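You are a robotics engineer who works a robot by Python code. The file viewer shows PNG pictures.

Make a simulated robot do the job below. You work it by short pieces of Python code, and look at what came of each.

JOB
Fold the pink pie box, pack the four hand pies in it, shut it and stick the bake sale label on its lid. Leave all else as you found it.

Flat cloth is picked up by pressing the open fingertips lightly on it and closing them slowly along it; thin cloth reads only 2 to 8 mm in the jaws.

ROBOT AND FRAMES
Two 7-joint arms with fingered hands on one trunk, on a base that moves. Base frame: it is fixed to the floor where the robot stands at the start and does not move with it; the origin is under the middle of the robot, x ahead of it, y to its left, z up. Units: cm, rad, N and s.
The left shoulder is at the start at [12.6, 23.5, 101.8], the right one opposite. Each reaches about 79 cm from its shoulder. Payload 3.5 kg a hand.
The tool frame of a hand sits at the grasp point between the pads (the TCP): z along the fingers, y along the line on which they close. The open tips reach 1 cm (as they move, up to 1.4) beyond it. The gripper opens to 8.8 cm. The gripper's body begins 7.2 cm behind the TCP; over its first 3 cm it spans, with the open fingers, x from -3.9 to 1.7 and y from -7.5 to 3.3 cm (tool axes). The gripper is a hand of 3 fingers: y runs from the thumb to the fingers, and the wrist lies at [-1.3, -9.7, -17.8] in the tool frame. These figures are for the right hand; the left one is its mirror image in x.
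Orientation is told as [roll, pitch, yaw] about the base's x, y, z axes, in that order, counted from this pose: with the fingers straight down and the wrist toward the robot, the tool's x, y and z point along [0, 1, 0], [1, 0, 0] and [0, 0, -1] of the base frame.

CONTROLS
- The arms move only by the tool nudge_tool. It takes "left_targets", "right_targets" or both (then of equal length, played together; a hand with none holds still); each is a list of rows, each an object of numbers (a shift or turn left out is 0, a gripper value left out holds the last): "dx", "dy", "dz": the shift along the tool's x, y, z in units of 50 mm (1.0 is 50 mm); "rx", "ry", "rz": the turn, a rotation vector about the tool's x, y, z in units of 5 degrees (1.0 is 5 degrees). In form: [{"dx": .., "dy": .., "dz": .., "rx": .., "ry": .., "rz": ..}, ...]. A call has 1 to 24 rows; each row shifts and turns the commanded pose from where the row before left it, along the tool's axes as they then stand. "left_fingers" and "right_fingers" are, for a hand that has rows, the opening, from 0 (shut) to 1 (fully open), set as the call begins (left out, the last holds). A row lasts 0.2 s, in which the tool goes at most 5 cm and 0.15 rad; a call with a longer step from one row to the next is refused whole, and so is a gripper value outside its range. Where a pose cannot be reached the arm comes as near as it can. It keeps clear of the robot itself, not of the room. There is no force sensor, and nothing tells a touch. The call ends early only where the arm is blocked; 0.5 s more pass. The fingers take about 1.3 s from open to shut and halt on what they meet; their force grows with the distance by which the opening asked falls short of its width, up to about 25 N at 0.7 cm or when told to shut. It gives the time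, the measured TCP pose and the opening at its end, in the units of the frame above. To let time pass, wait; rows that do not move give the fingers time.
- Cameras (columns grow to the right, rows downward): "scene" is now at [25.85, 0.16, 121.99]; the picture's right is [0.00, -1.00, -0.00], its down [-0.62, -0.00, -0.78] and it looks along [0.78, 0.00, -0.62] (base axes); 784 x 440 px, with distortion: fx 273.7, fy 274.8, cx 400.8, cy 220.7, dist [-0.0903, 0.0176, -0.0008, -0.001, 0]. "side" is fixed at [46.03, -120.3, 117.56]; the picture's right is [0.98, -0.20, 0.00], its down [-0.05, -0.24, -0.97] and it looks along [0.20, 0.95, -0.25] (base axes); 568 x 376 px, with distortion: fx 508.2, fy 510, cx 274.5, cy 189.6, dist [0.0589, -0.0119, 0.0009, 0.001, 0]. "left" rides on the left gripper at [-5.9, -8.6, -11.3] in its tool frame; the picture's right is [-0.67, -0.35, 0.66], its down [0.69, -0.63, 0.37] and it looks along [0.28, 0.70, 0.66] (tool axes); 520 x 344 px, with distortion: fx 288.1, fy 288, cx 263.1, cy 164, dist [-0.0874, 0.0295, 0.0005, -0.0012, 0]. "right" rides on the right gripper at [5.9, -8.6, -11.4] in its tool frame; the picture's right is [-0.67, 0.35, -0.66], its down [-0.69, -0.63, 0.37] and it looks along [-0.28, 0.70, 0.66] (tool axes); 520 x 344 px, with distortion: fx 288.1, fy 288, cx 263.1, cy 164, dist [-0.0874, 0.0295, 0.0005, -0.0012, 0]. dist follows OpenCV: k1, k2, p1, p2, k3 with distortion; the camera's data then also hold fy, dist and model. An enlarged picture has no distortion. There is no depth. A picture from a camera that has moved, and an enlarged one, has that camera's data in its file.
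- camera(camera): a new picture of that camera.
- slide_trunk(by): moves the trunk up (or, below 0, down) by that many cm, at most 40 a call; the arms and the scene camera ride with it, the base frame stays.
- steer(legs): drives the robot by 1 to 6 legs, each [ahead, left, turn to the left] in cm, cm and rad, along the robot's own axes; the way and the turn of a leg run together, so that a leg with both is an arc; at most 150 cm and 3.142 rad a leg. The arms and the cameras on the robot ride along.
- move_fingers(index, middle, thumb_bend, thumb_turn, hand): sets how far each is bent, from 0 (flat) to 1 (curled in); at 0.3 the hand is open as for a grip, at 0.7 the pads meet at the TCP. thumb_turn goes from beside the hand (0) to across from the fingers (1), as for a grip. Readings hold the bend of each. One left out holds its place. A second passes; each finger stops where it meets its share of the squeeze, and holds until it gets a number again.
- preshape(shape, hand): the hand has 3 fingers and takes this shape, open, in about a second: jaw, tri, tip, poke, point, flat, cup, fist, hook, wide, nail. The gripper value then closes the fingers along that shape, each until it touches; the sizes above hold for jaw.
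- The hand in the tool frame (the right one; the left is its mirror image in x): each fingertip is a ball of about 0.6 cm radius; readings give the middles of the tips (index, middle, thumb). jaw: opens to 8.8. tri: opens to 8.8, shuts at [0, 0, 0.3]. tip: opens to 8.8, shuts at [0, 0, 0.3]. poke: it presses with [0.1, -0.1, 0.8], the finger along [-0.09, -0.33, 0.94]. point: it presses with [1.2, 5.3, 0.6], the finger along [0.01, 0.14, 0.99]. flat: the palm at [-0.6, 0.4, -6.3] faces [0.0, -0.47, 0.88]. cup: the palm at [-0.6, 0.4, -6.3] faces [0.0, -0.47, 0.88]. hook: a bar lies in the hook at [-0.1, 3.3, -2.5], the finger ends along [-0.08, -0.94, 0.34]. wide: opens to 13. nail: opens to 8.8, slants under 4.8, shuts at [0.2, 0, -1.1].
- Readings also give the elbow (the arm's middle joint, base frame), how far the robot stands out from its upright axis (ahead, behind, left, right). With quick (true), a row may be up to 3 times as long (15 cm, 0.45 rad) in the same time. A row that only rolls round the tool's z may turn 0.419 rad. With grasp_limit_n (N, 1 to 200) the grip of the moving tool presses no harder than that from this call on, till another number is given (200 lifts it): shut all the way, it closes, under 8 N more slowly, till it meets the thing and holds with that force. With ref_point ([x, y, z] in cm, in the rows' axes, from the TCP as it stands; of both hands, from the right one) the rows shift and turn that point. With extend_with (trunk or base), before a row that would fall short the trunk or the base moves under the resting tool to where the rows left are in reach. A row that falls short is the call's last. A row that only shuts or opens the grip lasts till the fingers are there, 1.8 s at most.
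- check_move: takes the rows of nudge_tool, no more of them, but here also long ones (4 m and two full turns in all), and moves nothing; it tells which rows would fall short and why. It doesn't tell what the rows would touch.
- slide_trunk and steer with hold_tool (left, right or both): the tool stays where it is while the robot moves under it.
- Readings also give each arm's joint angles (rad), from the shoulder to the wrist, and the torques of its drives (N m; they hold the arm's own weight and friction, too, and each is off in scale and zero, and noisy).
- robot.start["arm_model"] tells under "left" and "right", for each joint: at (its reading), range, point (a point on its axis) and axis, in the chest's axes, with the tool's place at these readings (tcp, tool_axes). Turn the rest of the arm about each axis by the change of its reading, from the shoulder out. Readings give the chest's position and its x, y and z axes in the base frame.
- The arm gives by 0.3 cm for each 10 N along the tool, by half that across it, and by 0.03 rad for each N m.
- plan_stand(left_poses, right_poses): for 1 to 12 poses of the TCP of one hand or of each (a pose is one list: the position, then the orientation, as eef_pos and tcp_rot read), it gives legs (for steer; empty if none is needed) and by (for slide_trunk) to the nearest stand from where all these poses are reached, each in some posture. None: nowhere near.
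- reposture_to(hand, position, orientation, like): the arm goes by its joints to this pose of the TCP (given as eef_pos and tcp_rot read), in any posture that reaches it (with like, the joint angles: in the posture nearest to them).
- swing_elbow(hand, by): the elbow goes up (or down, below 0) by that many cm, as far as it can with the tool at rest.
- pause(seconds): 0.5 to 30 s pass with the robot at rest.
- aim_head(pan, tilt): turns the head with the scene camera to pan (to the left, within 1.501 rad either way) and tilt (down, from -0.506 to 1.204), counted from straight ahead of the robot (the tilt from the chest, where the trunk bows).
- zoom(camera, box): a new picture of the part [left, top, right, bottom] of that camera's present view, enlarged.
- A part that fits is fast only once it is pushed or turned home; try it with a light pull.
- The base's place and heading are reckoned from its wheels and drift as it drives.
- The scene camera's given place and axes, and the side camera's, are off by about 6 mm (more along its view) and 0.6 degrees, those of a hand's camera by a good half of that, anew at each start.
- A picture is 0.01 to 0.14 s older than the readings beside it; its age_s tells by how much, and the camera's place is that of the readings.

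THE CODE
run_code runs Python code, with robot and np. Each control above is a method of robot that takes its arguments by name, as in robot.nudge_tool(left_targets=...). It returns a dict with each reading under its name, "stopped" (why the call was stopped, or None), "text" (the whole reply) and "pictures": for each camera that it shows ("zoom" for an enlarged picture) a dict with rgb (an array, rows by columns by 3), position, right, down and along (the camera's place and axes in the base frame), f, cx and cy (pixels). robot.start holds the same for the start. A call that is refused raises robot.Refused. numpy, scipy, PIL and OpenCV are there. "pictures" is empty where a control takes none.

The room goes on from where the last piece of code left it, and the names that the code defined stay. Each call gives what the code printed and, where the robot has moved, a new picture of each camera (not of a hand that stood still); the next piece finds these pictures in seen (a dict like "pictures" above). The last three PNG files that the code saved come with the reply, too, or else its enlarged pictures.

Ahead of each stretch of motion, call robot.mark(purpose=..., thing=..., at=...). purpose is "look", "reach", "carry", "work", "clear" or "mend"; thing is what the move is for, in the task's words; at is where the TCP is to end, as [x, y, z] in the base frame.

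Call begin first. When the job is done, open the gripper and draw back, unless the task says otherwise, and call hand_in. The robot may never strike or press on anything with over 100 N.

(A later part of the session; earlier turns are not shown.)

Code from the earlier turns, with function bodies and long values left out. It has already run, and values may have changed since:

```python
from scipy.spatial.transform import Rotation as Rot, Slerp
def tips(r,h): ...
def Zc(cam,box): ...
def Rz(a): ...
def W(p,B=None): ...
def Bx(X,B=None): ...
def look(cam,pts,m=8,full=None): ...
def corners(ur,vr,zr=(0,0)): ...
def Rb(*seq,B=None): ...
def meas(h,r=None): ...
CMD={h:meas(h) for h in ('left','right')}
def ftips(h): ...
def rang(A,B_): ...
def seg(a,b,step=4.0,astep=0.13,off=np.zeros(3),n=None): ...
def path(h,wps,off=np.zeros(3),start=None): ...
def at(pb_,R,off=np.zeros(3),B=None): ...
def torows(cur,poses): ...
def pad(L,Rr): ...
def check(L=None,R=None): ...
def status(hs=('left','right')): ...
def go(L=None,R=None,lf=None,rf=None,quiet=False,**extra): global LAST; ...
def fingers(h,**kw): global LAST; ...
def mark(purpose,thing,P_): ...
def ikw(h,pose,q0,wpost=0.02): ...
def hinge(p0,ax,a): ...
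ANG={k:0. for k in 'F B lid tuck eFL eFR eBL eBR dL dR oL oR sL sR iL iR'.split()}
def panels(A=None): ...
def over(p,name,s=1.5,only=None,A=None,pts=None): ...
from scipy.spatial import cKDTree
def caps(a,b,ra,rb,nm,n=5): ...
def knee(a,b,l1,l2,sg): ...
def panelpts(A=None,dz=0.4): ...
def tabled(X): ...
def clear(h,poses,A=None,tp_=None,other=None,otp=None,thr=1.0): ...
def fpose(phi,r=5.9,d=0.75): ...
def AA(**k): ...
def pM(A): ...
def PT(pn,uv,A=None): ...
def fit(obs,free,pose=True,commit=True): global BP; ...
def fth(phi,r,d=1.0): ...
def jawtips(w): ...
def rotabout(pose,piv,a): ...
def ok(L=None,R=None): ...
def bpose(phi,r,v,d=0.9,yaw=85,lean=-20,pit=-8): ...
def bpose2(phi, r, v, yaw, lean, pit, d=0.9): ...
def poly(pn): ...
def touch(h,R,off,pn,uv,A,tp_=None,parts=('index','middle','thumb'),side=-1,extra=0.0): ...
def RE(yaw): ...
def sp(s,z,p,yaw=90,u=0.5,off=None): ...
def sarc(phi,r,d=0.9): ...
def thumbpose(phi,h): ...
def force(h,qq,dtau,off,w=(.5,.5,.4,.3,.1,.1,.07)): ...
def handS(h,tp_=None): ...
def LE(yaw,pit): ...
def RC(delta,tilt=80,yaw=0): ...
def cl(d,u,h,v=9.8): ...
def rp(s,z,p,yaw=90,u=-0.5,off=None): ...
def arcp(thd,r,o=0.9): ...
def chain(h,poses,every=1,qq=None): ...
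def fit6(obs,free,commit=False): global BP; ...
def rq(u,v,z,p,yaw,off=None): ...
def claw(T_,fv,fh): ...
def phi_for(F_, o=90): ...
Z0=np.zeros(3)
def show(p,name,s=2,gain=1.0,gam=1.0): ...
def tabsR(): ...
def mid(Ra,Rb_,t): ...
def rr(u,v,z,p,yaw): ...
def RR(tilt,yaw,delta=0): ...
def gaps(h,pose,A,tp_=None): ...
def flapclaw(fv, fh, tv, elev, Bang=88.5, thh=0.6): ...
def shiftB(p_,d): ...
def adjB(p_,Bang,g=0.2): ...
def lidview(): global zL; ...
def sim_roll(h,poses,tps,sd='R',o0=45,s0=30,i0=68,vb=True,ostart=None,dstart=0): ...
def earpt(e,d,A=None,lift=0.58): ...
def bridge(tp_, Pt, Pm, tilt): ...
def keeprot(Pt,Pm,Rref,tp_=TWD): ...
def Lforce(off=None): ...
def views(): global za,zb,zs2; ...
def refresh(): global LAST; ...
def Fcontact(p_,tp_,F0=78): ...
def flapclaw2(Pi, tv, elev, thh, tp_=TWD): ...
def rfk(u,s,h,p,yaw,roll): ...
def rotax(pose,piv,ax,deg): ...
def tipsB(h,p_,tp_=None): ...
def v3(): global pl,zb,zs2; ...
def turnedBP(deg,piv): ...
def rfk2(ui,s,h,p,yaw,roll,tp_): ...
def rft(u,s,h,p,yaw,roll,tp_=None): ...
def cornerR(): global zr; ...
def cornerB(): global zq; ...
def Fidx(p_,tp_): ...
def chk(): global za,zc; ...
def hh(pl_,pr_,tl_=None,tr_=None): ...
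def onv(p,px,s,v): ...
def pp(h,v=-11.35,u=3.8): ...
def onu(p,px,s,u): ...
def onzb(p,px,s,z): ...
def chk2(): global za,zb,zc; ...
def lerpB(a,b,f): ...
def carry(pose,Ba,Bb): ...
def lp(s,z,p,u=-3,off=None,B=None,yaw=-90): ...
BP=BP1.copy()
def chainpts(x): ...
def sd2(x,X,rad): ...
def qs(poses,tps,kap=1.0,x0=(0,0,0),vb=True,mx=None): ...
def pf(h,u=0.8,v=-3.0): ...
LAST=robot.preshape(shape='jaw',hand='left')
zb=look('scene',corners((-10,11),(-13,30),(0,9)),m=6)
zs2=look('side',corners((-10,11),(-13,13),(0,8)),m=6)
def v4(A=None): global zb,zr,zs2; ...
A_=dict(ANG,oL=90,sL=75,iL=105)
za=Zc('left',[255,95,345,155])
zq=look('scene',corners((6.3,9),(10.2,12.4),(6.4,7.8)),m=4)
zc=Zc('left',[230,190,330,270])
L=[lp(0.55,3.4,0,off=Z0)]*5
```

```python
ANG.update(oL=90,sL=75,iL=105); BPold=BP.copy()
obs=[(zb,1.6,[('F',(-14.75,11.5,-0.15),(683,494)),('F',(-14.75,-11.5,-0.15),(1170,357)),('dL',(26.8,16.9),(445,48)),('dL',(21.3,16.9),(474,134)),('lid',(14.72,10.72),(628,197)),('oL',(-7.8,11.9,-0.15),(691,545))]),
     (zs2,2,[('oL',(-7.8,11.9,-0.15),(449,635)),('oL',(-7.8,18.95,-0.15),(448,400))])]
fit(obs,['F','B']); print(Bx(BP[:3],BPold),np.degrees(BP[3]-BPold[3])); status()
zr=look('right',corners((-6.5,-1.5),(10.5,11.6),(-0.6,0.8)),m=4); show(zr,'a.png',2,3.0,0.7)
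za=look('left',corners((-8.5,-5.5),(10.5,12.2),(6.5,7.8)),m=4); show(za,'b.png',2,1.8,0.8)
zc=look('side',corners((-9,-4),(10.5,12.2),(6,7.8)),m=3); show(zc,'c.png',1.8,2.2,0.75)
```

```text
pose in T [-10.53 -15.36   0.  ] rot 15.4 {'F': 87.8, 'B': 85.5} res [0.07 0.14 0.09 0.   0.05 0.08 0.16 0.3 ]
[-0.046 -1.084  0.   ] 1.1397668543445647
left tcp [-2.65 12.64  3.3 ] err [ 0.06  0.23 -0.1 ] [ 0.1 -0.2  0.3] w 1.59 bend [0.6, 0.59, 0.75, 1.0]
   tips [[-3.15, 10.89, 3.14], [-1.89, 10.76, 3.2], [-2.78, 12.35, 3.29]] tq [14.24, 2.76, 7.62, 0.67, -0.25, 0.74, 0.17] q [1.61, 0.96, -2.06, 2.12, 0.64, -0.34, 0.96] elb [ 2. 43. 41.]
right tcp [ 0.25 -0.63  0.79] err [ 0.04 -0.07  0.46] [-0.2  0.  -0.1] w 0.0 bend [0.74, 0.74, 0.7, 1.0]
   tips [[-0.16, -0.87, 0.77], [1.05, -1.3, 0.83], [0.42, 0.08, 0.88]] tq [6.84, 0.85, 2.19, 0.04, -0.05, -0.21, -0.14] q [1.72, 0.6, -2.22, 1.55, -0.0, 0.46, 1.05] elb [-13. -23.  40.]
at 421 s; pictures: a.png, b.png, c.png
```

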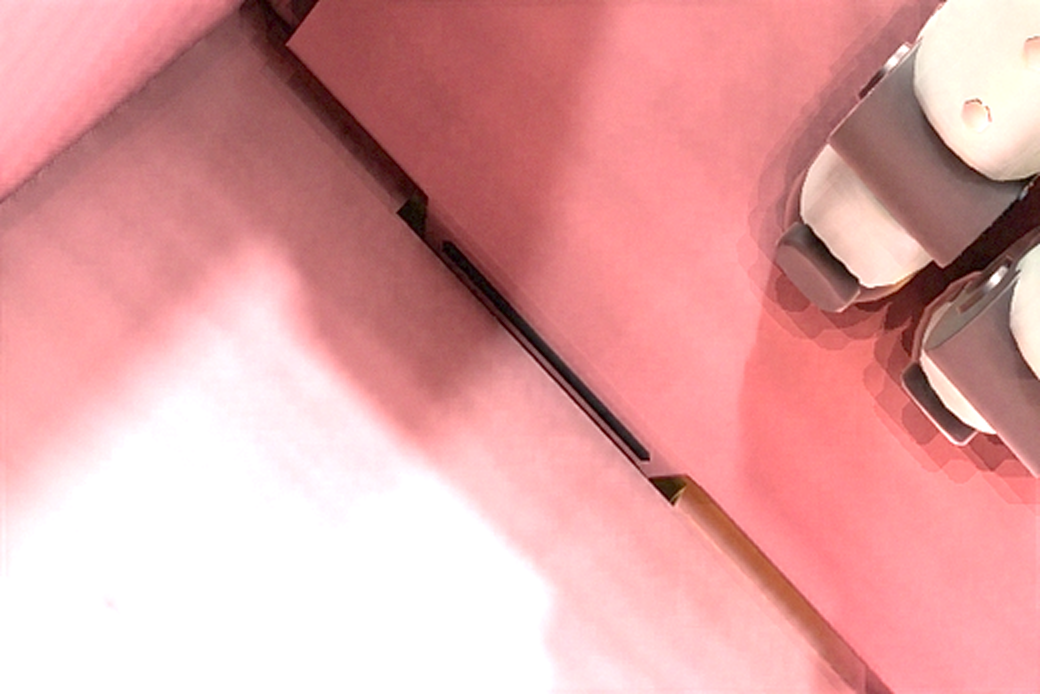

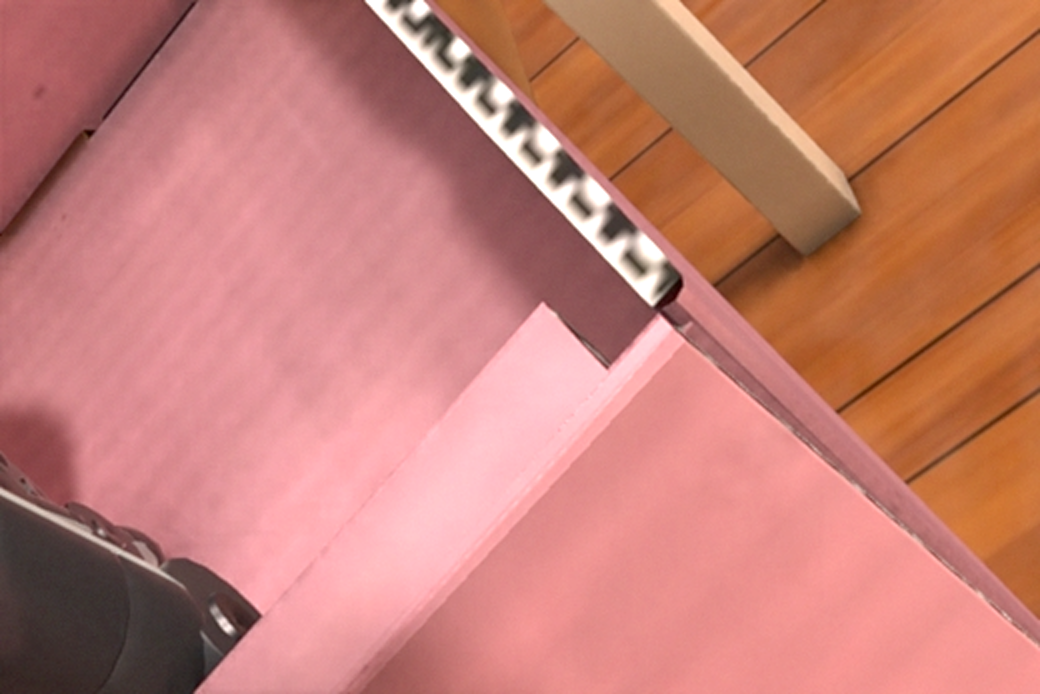

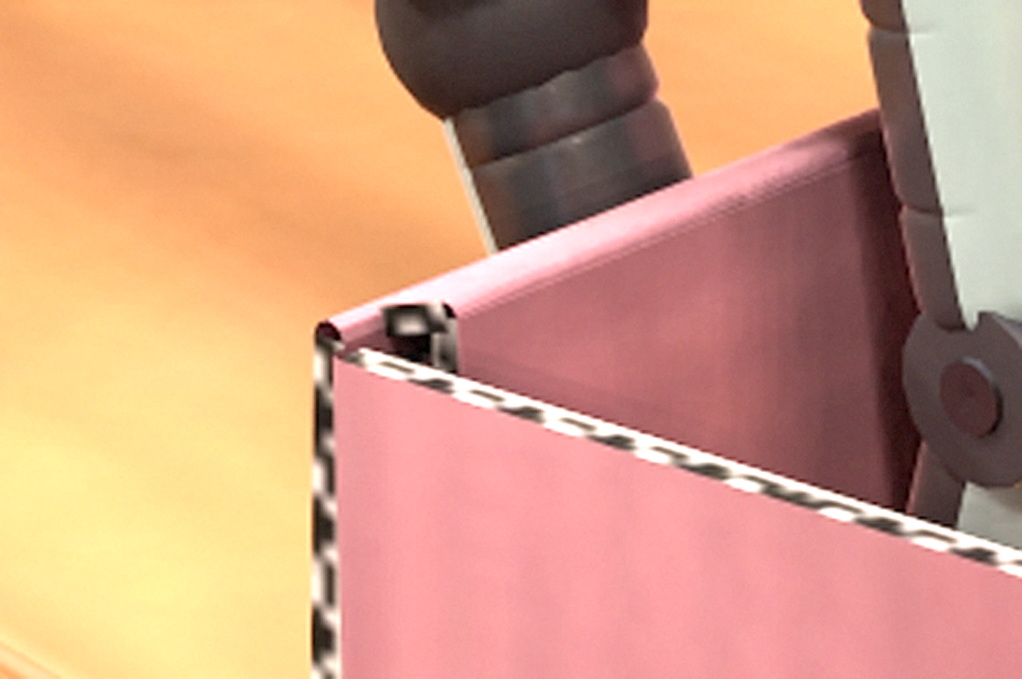

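```python
ANG.update(F=87,B=84.6)
TR=ftips('right'); print(TR); fo_r=np.array([-0.18,0.0,0.18])
RPr=Rb('y',-16,'z',84)
def ppr(h,v=11.3,u=3.7): return at([u,v,h],RPr,fo_r)
r1=at([1.2,0.0,4.0],Rb('y',-6,'z',86),fo_r); r2=at([3.0,4.5,9.0],Rb('y',-12,'z',85),fo_r)
R=path('right',[(r1,2.0),(r2,3.0),(ppr(9.3),2.5),(ppr(8.5),0.8)],off=fo_r)
for p_ in R+[ppr(7.9)]: print(Bx(p_[0]).round(1),gaps('right',p_,ANG,TR),hh(meas('left'),p_))
ok(None,R)
print(tipsB('right',ppr(8.0),TR))
```

```text
[[ 0.39 -0.28  0.  ]
 [-0.85 -0.61 -0.08]
 [-0.12  0.72 -0.04]]
[ 0.6 -0.3  2.3] {'thumb/table': 1.96, 'index/table': 1.96, 'middle/table': 2.01} (5.13, 'middle', 'index')
[ 1.  -0.   4.2] {} (4.99, 'middle', 'index')
[1.6 1.5 5.8] {} (4.43, 'middle', 'index')
[2.2 3.  7.5] {} (3.98, 'palm', 'index')
[2.8 4.5 9.2] {} (3.73, 'palm', 'index')
[3.1 6.7 9.3] {} (2.84, 'palm', 'index')
[3.3 9.  9.4] {'wrist/tuck': 1.57} (2.39, 'palm', 'index')
[ 3.5 11.3  9.5] {'wrist/tuck': 1.43, 'flange/lid': 1.43} (2.08, 'palm', 'index')
[ 3.5 11.3  8.7] {'index/iL': 0.9, 'middle/iL': 1.05, 'thumb/iL': 1.16, 'wrist/tuck': 1.36, 'flange/lid': 1.36} (2.02, 'palm', 'index')
[ 3.5 11.3  8.1] {'index/iL': 0.33, 'middle/iL': 0.55, 'thumb/iL': 0.61, 'flange/lid': 1.3, 'wrist/tuck': 1.3} (1.96, 'palm', 'index')
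check n=9: every row is in reach
[[ 3.1   11.043  8.096]
 [ 4.298 10.576  8.082]
 [ 3.706 11.934  8.41 ]]
at 421 s; pictures: scene, side
```

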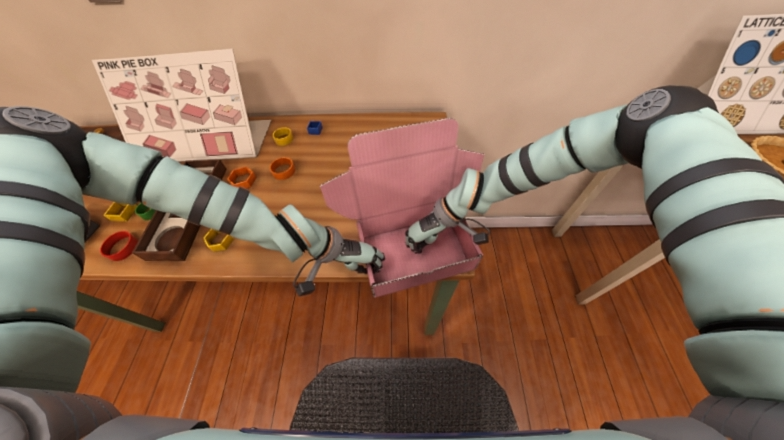

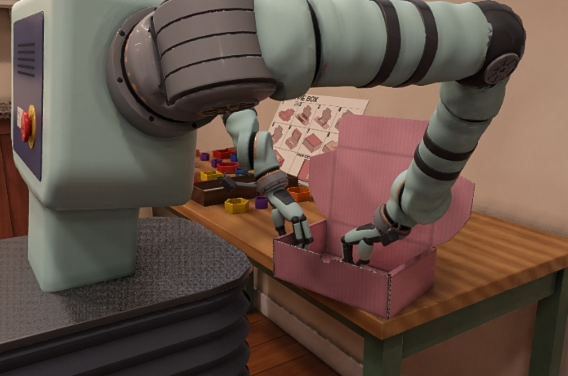

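```python
mark('reach','left side wall of the pie box',ppr(9.0)[0])
R=path('right',[(r1,2.0),(r2,3.0),(ppr(9.3),2.0),(ppr(9.0),0.8)],off=fo_r)
L=path('left',[(shiftB(CMD['left'],[0,0.23,0]),0.12)])
if go(L,R[:3],rf=0.1,quiet=True): go(None,R[3:],rf=0.0)
t0r=np.array(LAST['right_joint torques']); print(ftips('right'))
zq=look('scene',corners((-8,9),(9,13),(6.4,10)),m=4); over(zq,'a.png',1.6,only=['sL'],pts=np.vstack([tips(LAST,'left'),tips(LAST,'right')]))
```

```text
t 424.6
left tcp [-2.69 12.49  3.55] err [ 0.01 -0.15  0.15] [ 0.1 -0.2  0.3] w 1.15 bend [0.58, 0.58, 0.7, 1.0]
   tips [[-3.27, 10.49, 3.25], [-1.81, 10.45, 3.35], [-2.71, 12.05, 3.43]] tq [11.02, 4.12, 4.48, 0.57, -0.07, 0.2, 0.09] q [1.62, 0.96, -2.06, 2.13, 0.64, -0.34, 0.96] elb [ 2. 43. 41.]
right tcp [ 3.48 11.34  9.1 ] err [-0.03  0.07 -0.07] [0.1 0.1 0.1] w 0.01 bend [0.73, 0.75, 0.7, 1.0]
   tips [[2.97, 11.15, 8.93], [4.31, 10.6, 9.13], [3.7, 11.95, 9.5]] tq [9.45, 3.41, 4.59, -1.55, 0.11, 0.25, -0.11] q [1.78, 0.5, -2.02, 1.52, 0.11, 0.45, 1.14] elb [-12. -20.  42.]
[[ 0.49 -0.28  0.1 ]
 [-0.9  -0.62 -0.21]
 [-0.15  0.71 -0.21]]
at 426 s; pictures: scene, right, side, a.png
```

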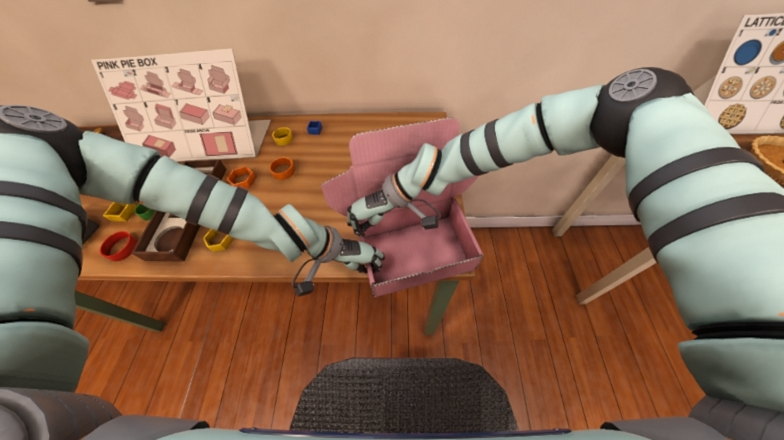

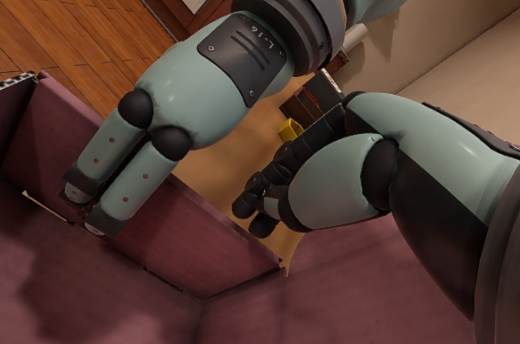

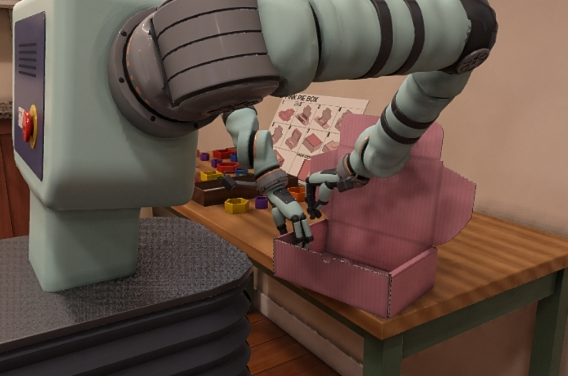

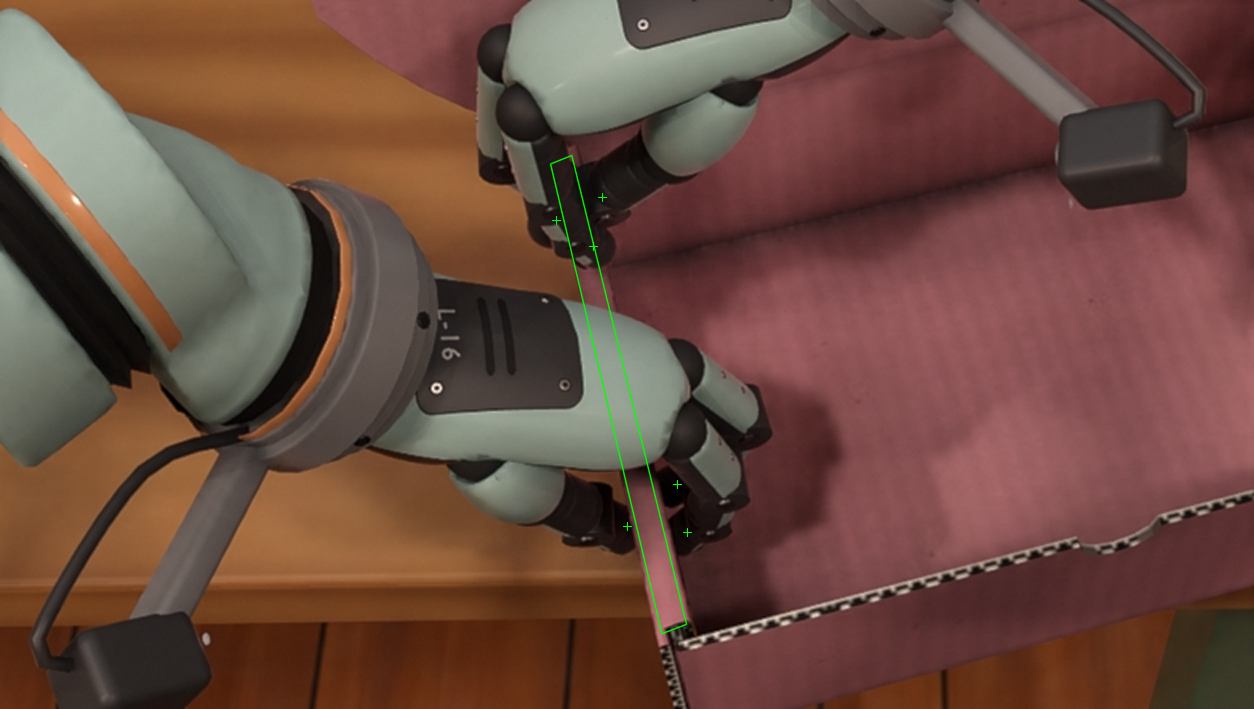

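```python
zr=look('right',corners((-2,9),(10.6,12),(6.8,7.8)),m=6); over(zr,'a.png',2,only=['sL','oL'],pts=tips(LAST,'right'))
def tabsL():
    global za,zb_
    za=look('right',corners((2,6.4),(10.4,11.6),(-0.7,0.5)),m=2); show(za,'b.png',2,2.6,0.75)
    zb_=look('right',corners((-6.3,-3),(10.4,11.6),(-0.7,0.5)),m=2); show(zb_,'c.png',2,2.6,0.75)
tabsL()
```

```text
at 432 s; pictures: a.png, b.png, c.png
```

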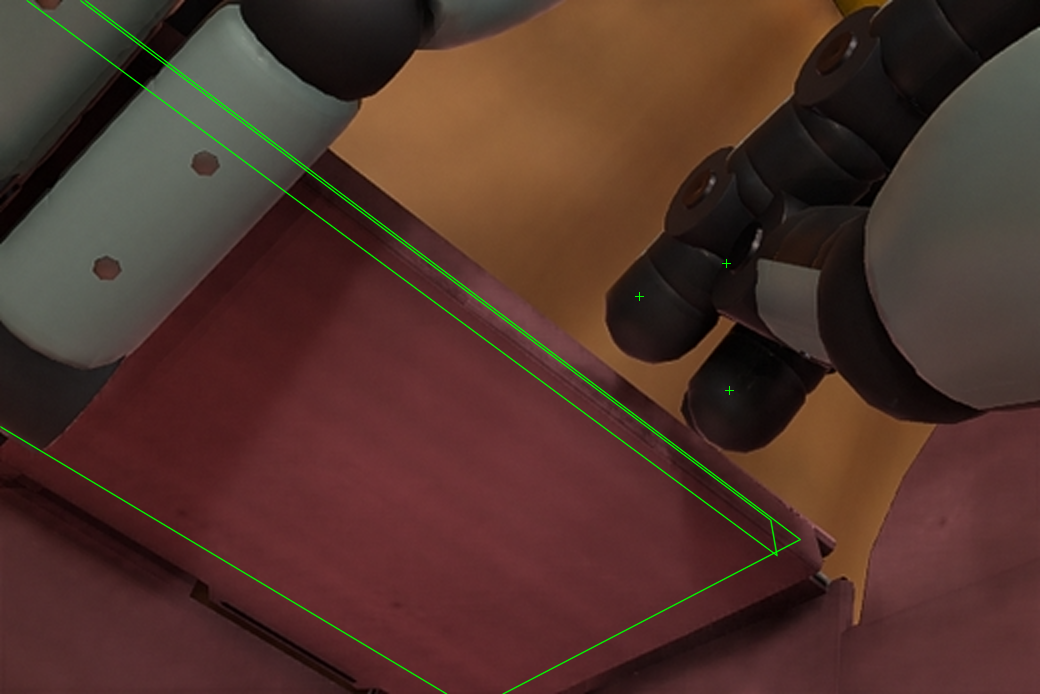

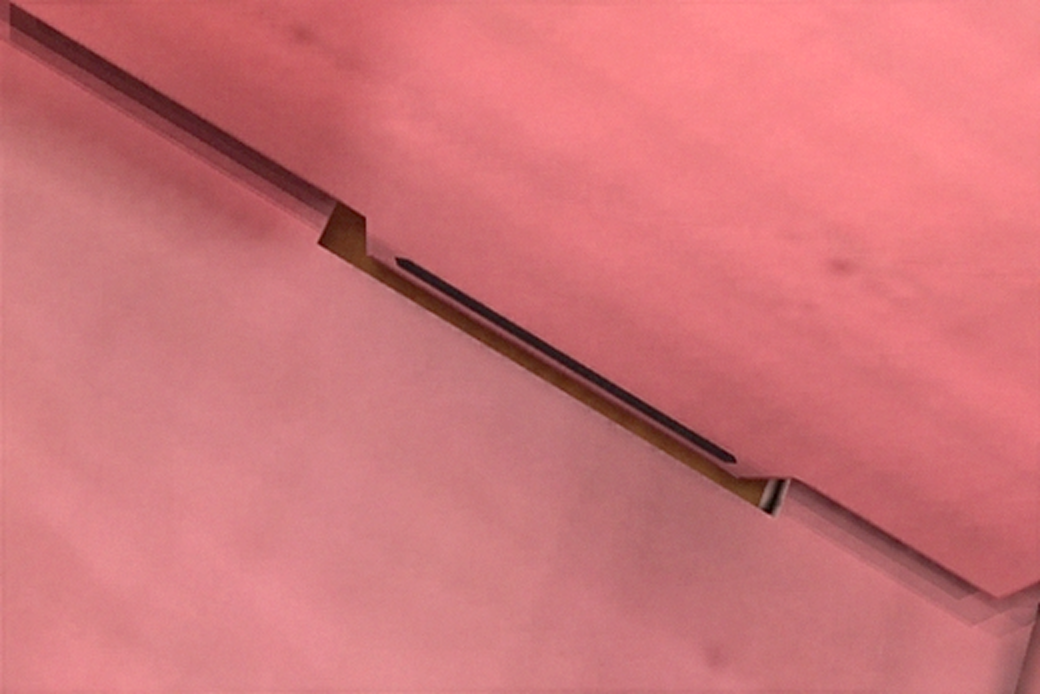

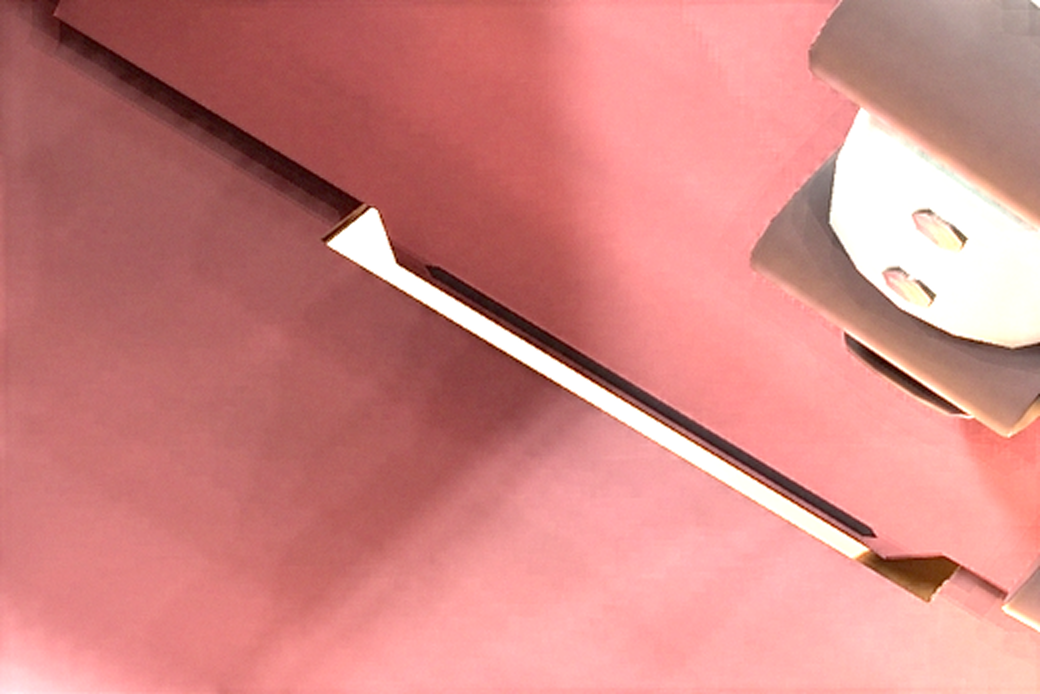

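```python
R=path('right',[(ppr(8.2,11.47),0.8),(ppr(6.95,11.5),0.25)],off=fo_r)
L=[CMD['left']]*3+path('left',[(shiftB(CMD['left'],[0,0,-0.3]),0.1)])
mark('work','left side wall of the pie box',R[-1][0])
go(L,R+[R[-1]]*3)
def Rforce(off=None): return force('right',np.array(LAST['right_joint angles']),np.array(LAST['right_joint torques'])-t0r,np.zeros(3) if off is None else off)
print(Rforce())
tabsL(); zc=look('side',corners((-9,-4),(10.5,12.2),(6,7.8)),m=3); show(zc,'a.png',1.8,2.2,0.75)
```

```text
t 434.7
left tcp [-2.83 12.75  3.31] err [-0.12  0.11  0.21] [ 0.1 -0.2  0.3] w 0.84 bend [0.59, 0.6, 0.7, 1.0]
   tips [[-3.39, 10.88, 3.04], [-1.88, 10.83, 3.24], [-2.7, 12.66, 3.1]] tq [10.52, 2.43, 4.85, 1.09, -0.08, 0.47, 0.13] q [1.61, 0.96, -2.06, 2.12, 0.64, -0.34, 0.96] elb [ 2. 43. 41.]
right tcp [ 3.32 11.5   8.06] err [-0.2   0.03  0.94] [0.3 0.2 0.1] w 0.01 bend [0.72, 0.75, 0.7, 1.0]
   tips [[2.85, 11.4, 7.81], [4.25, 10.86, 8.06], [3.67, 12.3, 8.39]] tq [3.74, 0.51, -1.77, -0.09, -0.98, -1.79, -0.65] q [1.75, 0.48, -2.01, 1.48, 0.1, 0.46, 1.12] elb [-11. -19.  40.]
(array([-2.622, -5.481, 22.682]), array([ 1.59,  0.72, -0.04,  1.54, -0.  , -0.23, -0.24]))
at 439 s; pictures: scene, right, left, side, b.png, c.png, a.png
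```

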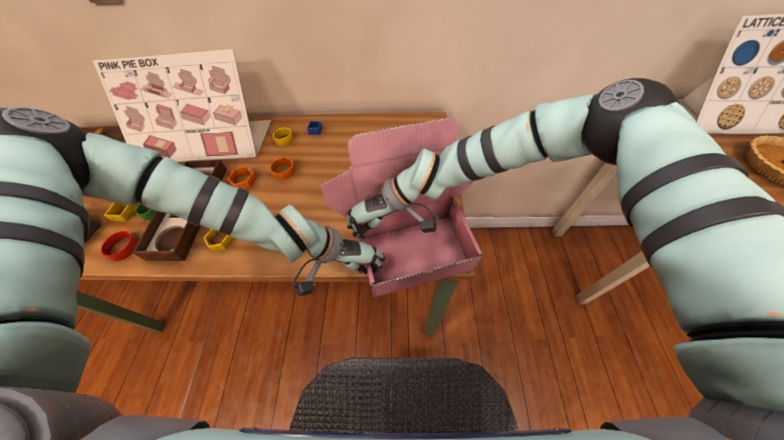

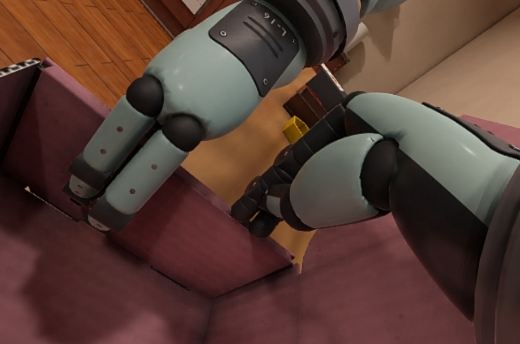

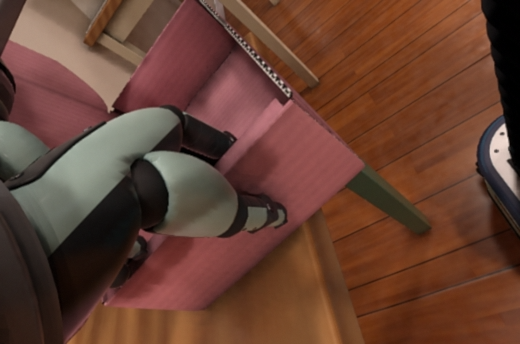

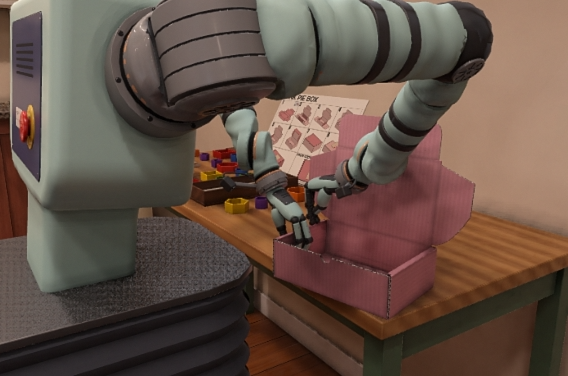

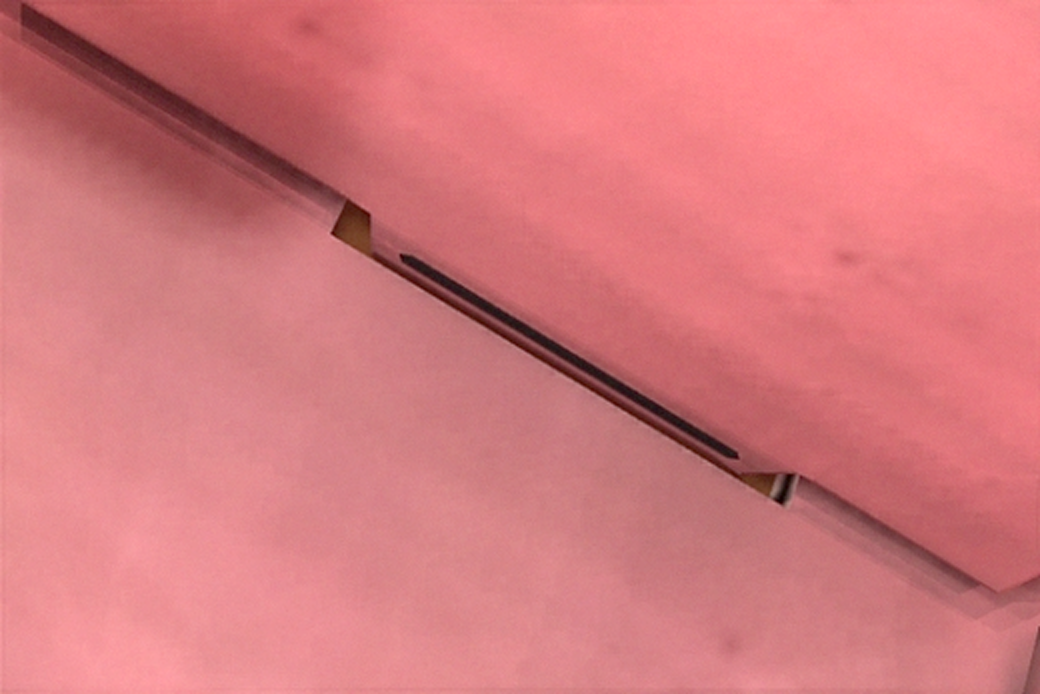

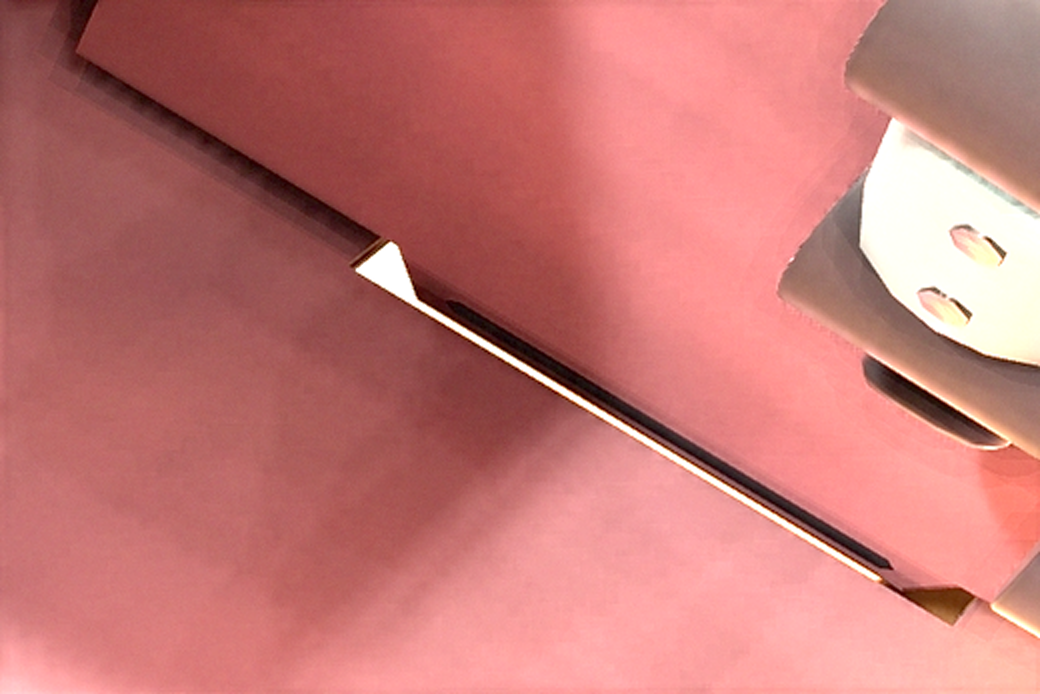

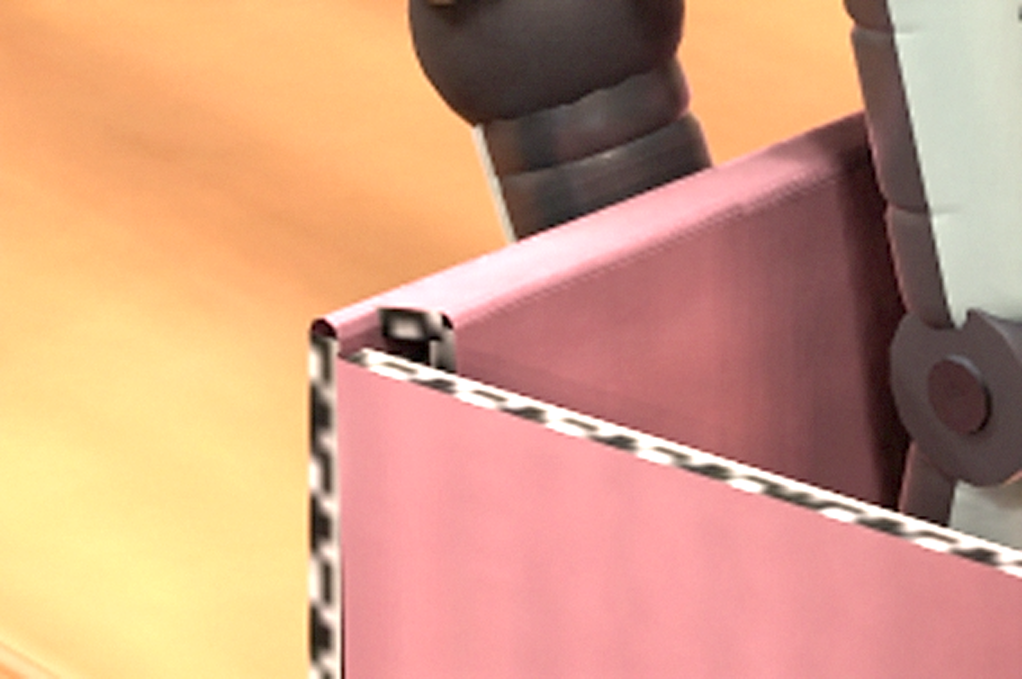

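```python
ANG.update(sL=82,iL=98)
cur=meas('left'); res=[]
PP,PN=panelpts(ANG); PN=np.array(PN); mk=np.isin(PN,['dL','lid','oL','sL']); tree=cKDTree(W(PP[mk]))
So,ro,no=handS('right'); pr_=meas('right'); Xo=pr_[0]+So@pr_[1].T
for w in (5,7,8.8):
    tp_=jawtips(w)*[-1,1,1]; S,rad,nm=handS('left',tp_)
    for p in (20,25,30,35,40,50):
        for yaw in (-100,-90,-80):
            for roll in (-10,0,10,20,30):
                R_=Rb('x',roll,'y',-p,'z',yaw); p_=at([9.1,11.0,5.2],R_,tp_[0]); X=p_[0]+S@R_.T
                d=(tree.query(X)[0]-rad).min(); dt=(tabled(X)-rad).min(); dh=(np.linalg.norm(X[:,None]-Xo[None],axis=2)-rad[:,None]-ro[None]).min()
                ang=np.degrees(Rot.from_matrix(cur[1].T@R_).magnitude())
                res.append((round(min(d,0.8),2),round(dt,1),round(dh,1),round(ang),w,p,yaw,roll))
for r in sorted([r for r in res if r[1]>0.6 and r[2]>1.5],key=lambda r:-r[0]+r[3]*0.008)[:14]: print(r)
```

```text
(0.65, 1.5, 4.1, 25, 8.8, 20, -100, -10)
(0.66, 0.7, 4.2, 29, 8.8, 25, -100, -10)
(0.6, 2.1, 3.9, 25, 7, 20, -100, -10)
(0.62, 1.4, 4.0, 29, 7, 25, -100, -10)
(0.64, 0.8, 4.1, 34, 7, 30, -100, -10)
(0.55, 2.2, 3.9, 29, 5, 25, -100, -10)
(0.59, 1.8, 3.9, 34, 5, 30, -100, -10)
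(0.51, 2.7, 3.8, 25, 5, 20, -100, -10)
(0.61, 1.3, 4.0, 38, 5, 35, -100, -10)
(0.63, 0.9, 4.1, 43, 5, 40, -100, -10)
(0.38, 0.7, 3.9, 27, 8.8, 25, -90, -10)
(0.38, 0.8, 3.9, 32, 7, 30, -90, -10)
(0.25, 1.5, 3.8, 22, 8.8, 20, -90, -10)
(0.39, 0.9, 3.8, 41, 5, 40, -90, -10)
at 439 s; pictures: none, as the robot has not moved
```

```python
tp7=jawtips(7.0)*[-1,1,1]; ix=tp7[0]
RB=Rb('x',-10,'y',-26,'z',-98)
def pb(u,v,z=5.2): return at([u,v,z],RB,ix)
c0=CMD['left']
l1=shiftB(c0,[0,0,5.3])
l2=at([-2.0,13.6,8.3],Rb('x',-3,'y',-12,'z',-92),ix)
l3=at([2.5,15.6,6.2],Rb('x',-7,'y',-22,'z',-96),ix)
L=[c0]+path('left',[(shiftB(c0,[0,0,1.2]),1.2),(l1,2.1),(l2,2.6),(l3,2.7),(pb(8.8,14.6,5.3),2.4),(pb(9.6,12.8),1.9),(pb(9.6,11.1),0.9)],off=ix)
for i,p_ in enumerate(L): print(i,tipsB('left',p_,tp7)[0].round(1),gaps('left',p_,ANG,tp7),hh(p_,meas('right'),tp7)[0])
print(gaps('left',pb(8.4,11.1),dict(ANG,B=89.5),tp7),hh(pb(8.4,11.1),meas('right'),tp7))
ok(L)
```

```text
0 [-3.3  8.6  2.6] {'index/sL': 1.42, 'index/iL': 1.51, 'index/table': 2.31, 'middle/table': 2.36, 'thumb/table': 2.43} 1.8
1 [-3.3  8.6  3.8] {} 1.69
2 [-3.3  8.6  5.8] {} 1.45
3 [-3.3  8.6  7.9] {} 1.79
4 [-2.9 10.3  8. ] {'index/sL': 0.84, 'middle/sL': 0.88, 'index/iL': 1.46, 'middle/iL': 1.54} 1.31
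5 [-2.4 11.9  8.2] {'middle/oL': 0.63, 'index/oL': 0.64, 'middle/iL': 1.37, 'index/iL': 1.43} 1.5
6 [-2.  13.6  8.3] {} 1.44
7 [-0.5 14.3  7.6] {} 0.31
8 [ 1.  14.9  6.9] {} 0.74
9 [ 2.5 15.6  6.2] {} 2.02
10 [ 4.6 15.3  5.9] {'middle/dL': 1.31, 'thumb/table': 2.34} 2.44
11 [ 6.7 14.9  5.6] {'middle/dL': 0.31, 'index/dL': 1.37, 'thumb/table': 1.86} 3.25
12 [ 8.8 14.6  5.3] {'index/dL': 0.98, 'thumb/table': 1.38} 4.71
13 [ 9.2 13.7  5.3] {'index/dL': 0.79, 'thumb/table': 1.33} 4.67
14 [ 9.6 12.8  5.2] {'index/dL': 1.02, 'index/eBL': 1.5, 'thumb/table': 1.28} 4.76
15 [ 9.6 12.   5.2] {'index/eBL': 1.03, 'index/dL': 1.04, 'palm/dL': 1.5, 'thumb/table': 1.28} 4.58
16 [ 9.6 11.1  5.2] {'index/eBL': 0.93, 'index/dL': 1.09, 'palm/dL': 1.32, 'thumb/table': 1.28} 4.49
{'index/oL': 0.21, 'index/eBL': 0.22, 'index/dL': 0.62, 'palm/dL': 1.07, 'middle/oL': 1.55, 'thumb/table': 1.28} (3.32, 'index', 'middle')
check n=17: every row is in reach
at 442 s; pictures: scene, side
```

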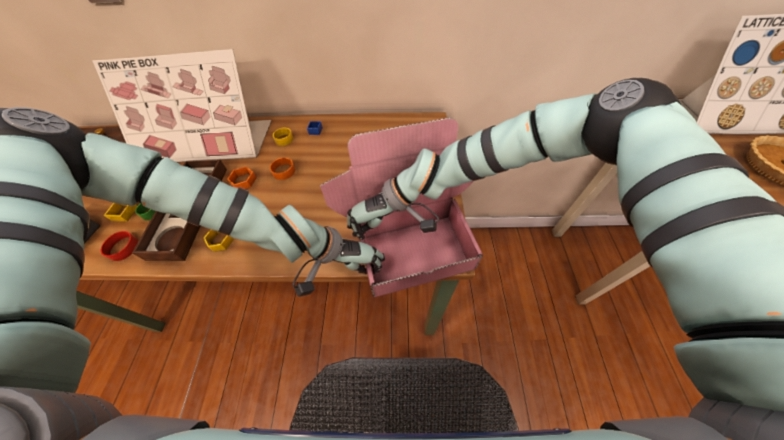

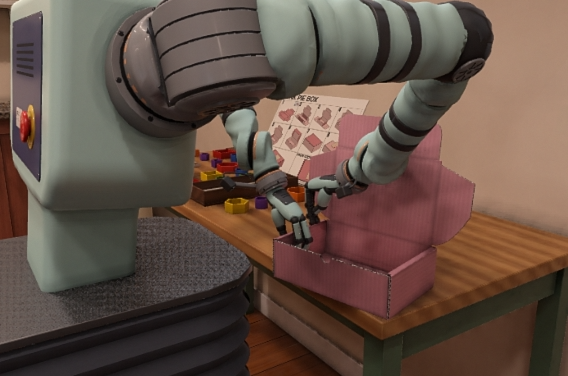

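```python
l2=at([-3.4,13.8,8.6],Rb('x',-2,'y',-12,'z',-92),ix)
l3=at([0.0,17.0,6.4],Rb('x',-6,'y',-22,'z',-96),ix)
L=[c0]+path('left',[(shiftB(c0,[0,0,1.2]),1.2),(shiftB(c0,[0,0,5.6]),2.2),(l2,2.7),(l3,2.8),(pb(6.5,16.2,5.3),3.4),(pb(9.0,14.8,5.2),2.9),(pb(9.6,12.8),2.1),(pb(9.6,11.1),0.9)],off=ix)
g_=[(min([9]+[v for k,v in gaps('left',p_,ANG,tp7).items()]),hh(p_,meas('right'),tp7)[0]) for p_ in L]; print(g_)
if min(a for a,b in g_)>0.5 and min(b for a,b in g_)>1.1 and ok(L):
    mark('reach','back wall of the pie box',L[-1][0])
    go(L,lf=0.78)
    tabsL()
    zq=look('scene',corners((5,11),(9,17),(4,10)),m=5); over(zq,'a.png',1.6,only=['sL','B','dL'],pts=tips(LAST,'left'))
```

```text
[(1.42, 1.8), (9, 1.69), (9, 1.45), (9, 1.81), (0.75, 2.08), (9, 2.93), (9, 2.04), (9, 3.05), (2.48, 3.19), (1.93, 3.55), (1.38, 4.32), (1.26, 5.0), (1.02, 4.76), (1.03, 4.58), (0.93, 4.49)]
check n=15: every row is in reach
t 450.0
left tcp [10.76 15.    4.08] err [0.04 0.18 0.28] [ 0.2 -0.   0.3] w 6.94 bend [0.38, 0.39, 0.39, 0.98]
   tips [[9.71, 11.38, 5.53], [11.03, 11.15, 5.4], [11.16, 18.51, 2.07]] tq [14.04, 5.45, 3.57, -1.81, 0.23, 0.43, 0.08] q [1.5, 0.9, -2.14, 1.31, 0.18, 1.02, 0.68] elb [ 2. 43. 37.]
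right tcp [ 3.62 11.53  7.86] err [0.1  0.06 0.74] [ 0.2 -0.1 -0. ] w 0.01 bend [0.73, 0.75, 0.7, 1.0]
   tips [[3.07, 11.19, 7.7], [4.34, 10.68, 7.8], [3.92, 12.63, 8.52]] tq [4.68, 1.73, -1.2, -0.78, -0.83, -1.26, -0.48] q [1.75, 0.48, -2.01, 1.49, 0.1, 0.45, 1.13] elb [-12. -19.  40.]
at 455 s; pictures: scene, left, side, b.png, c.png, a.png
```

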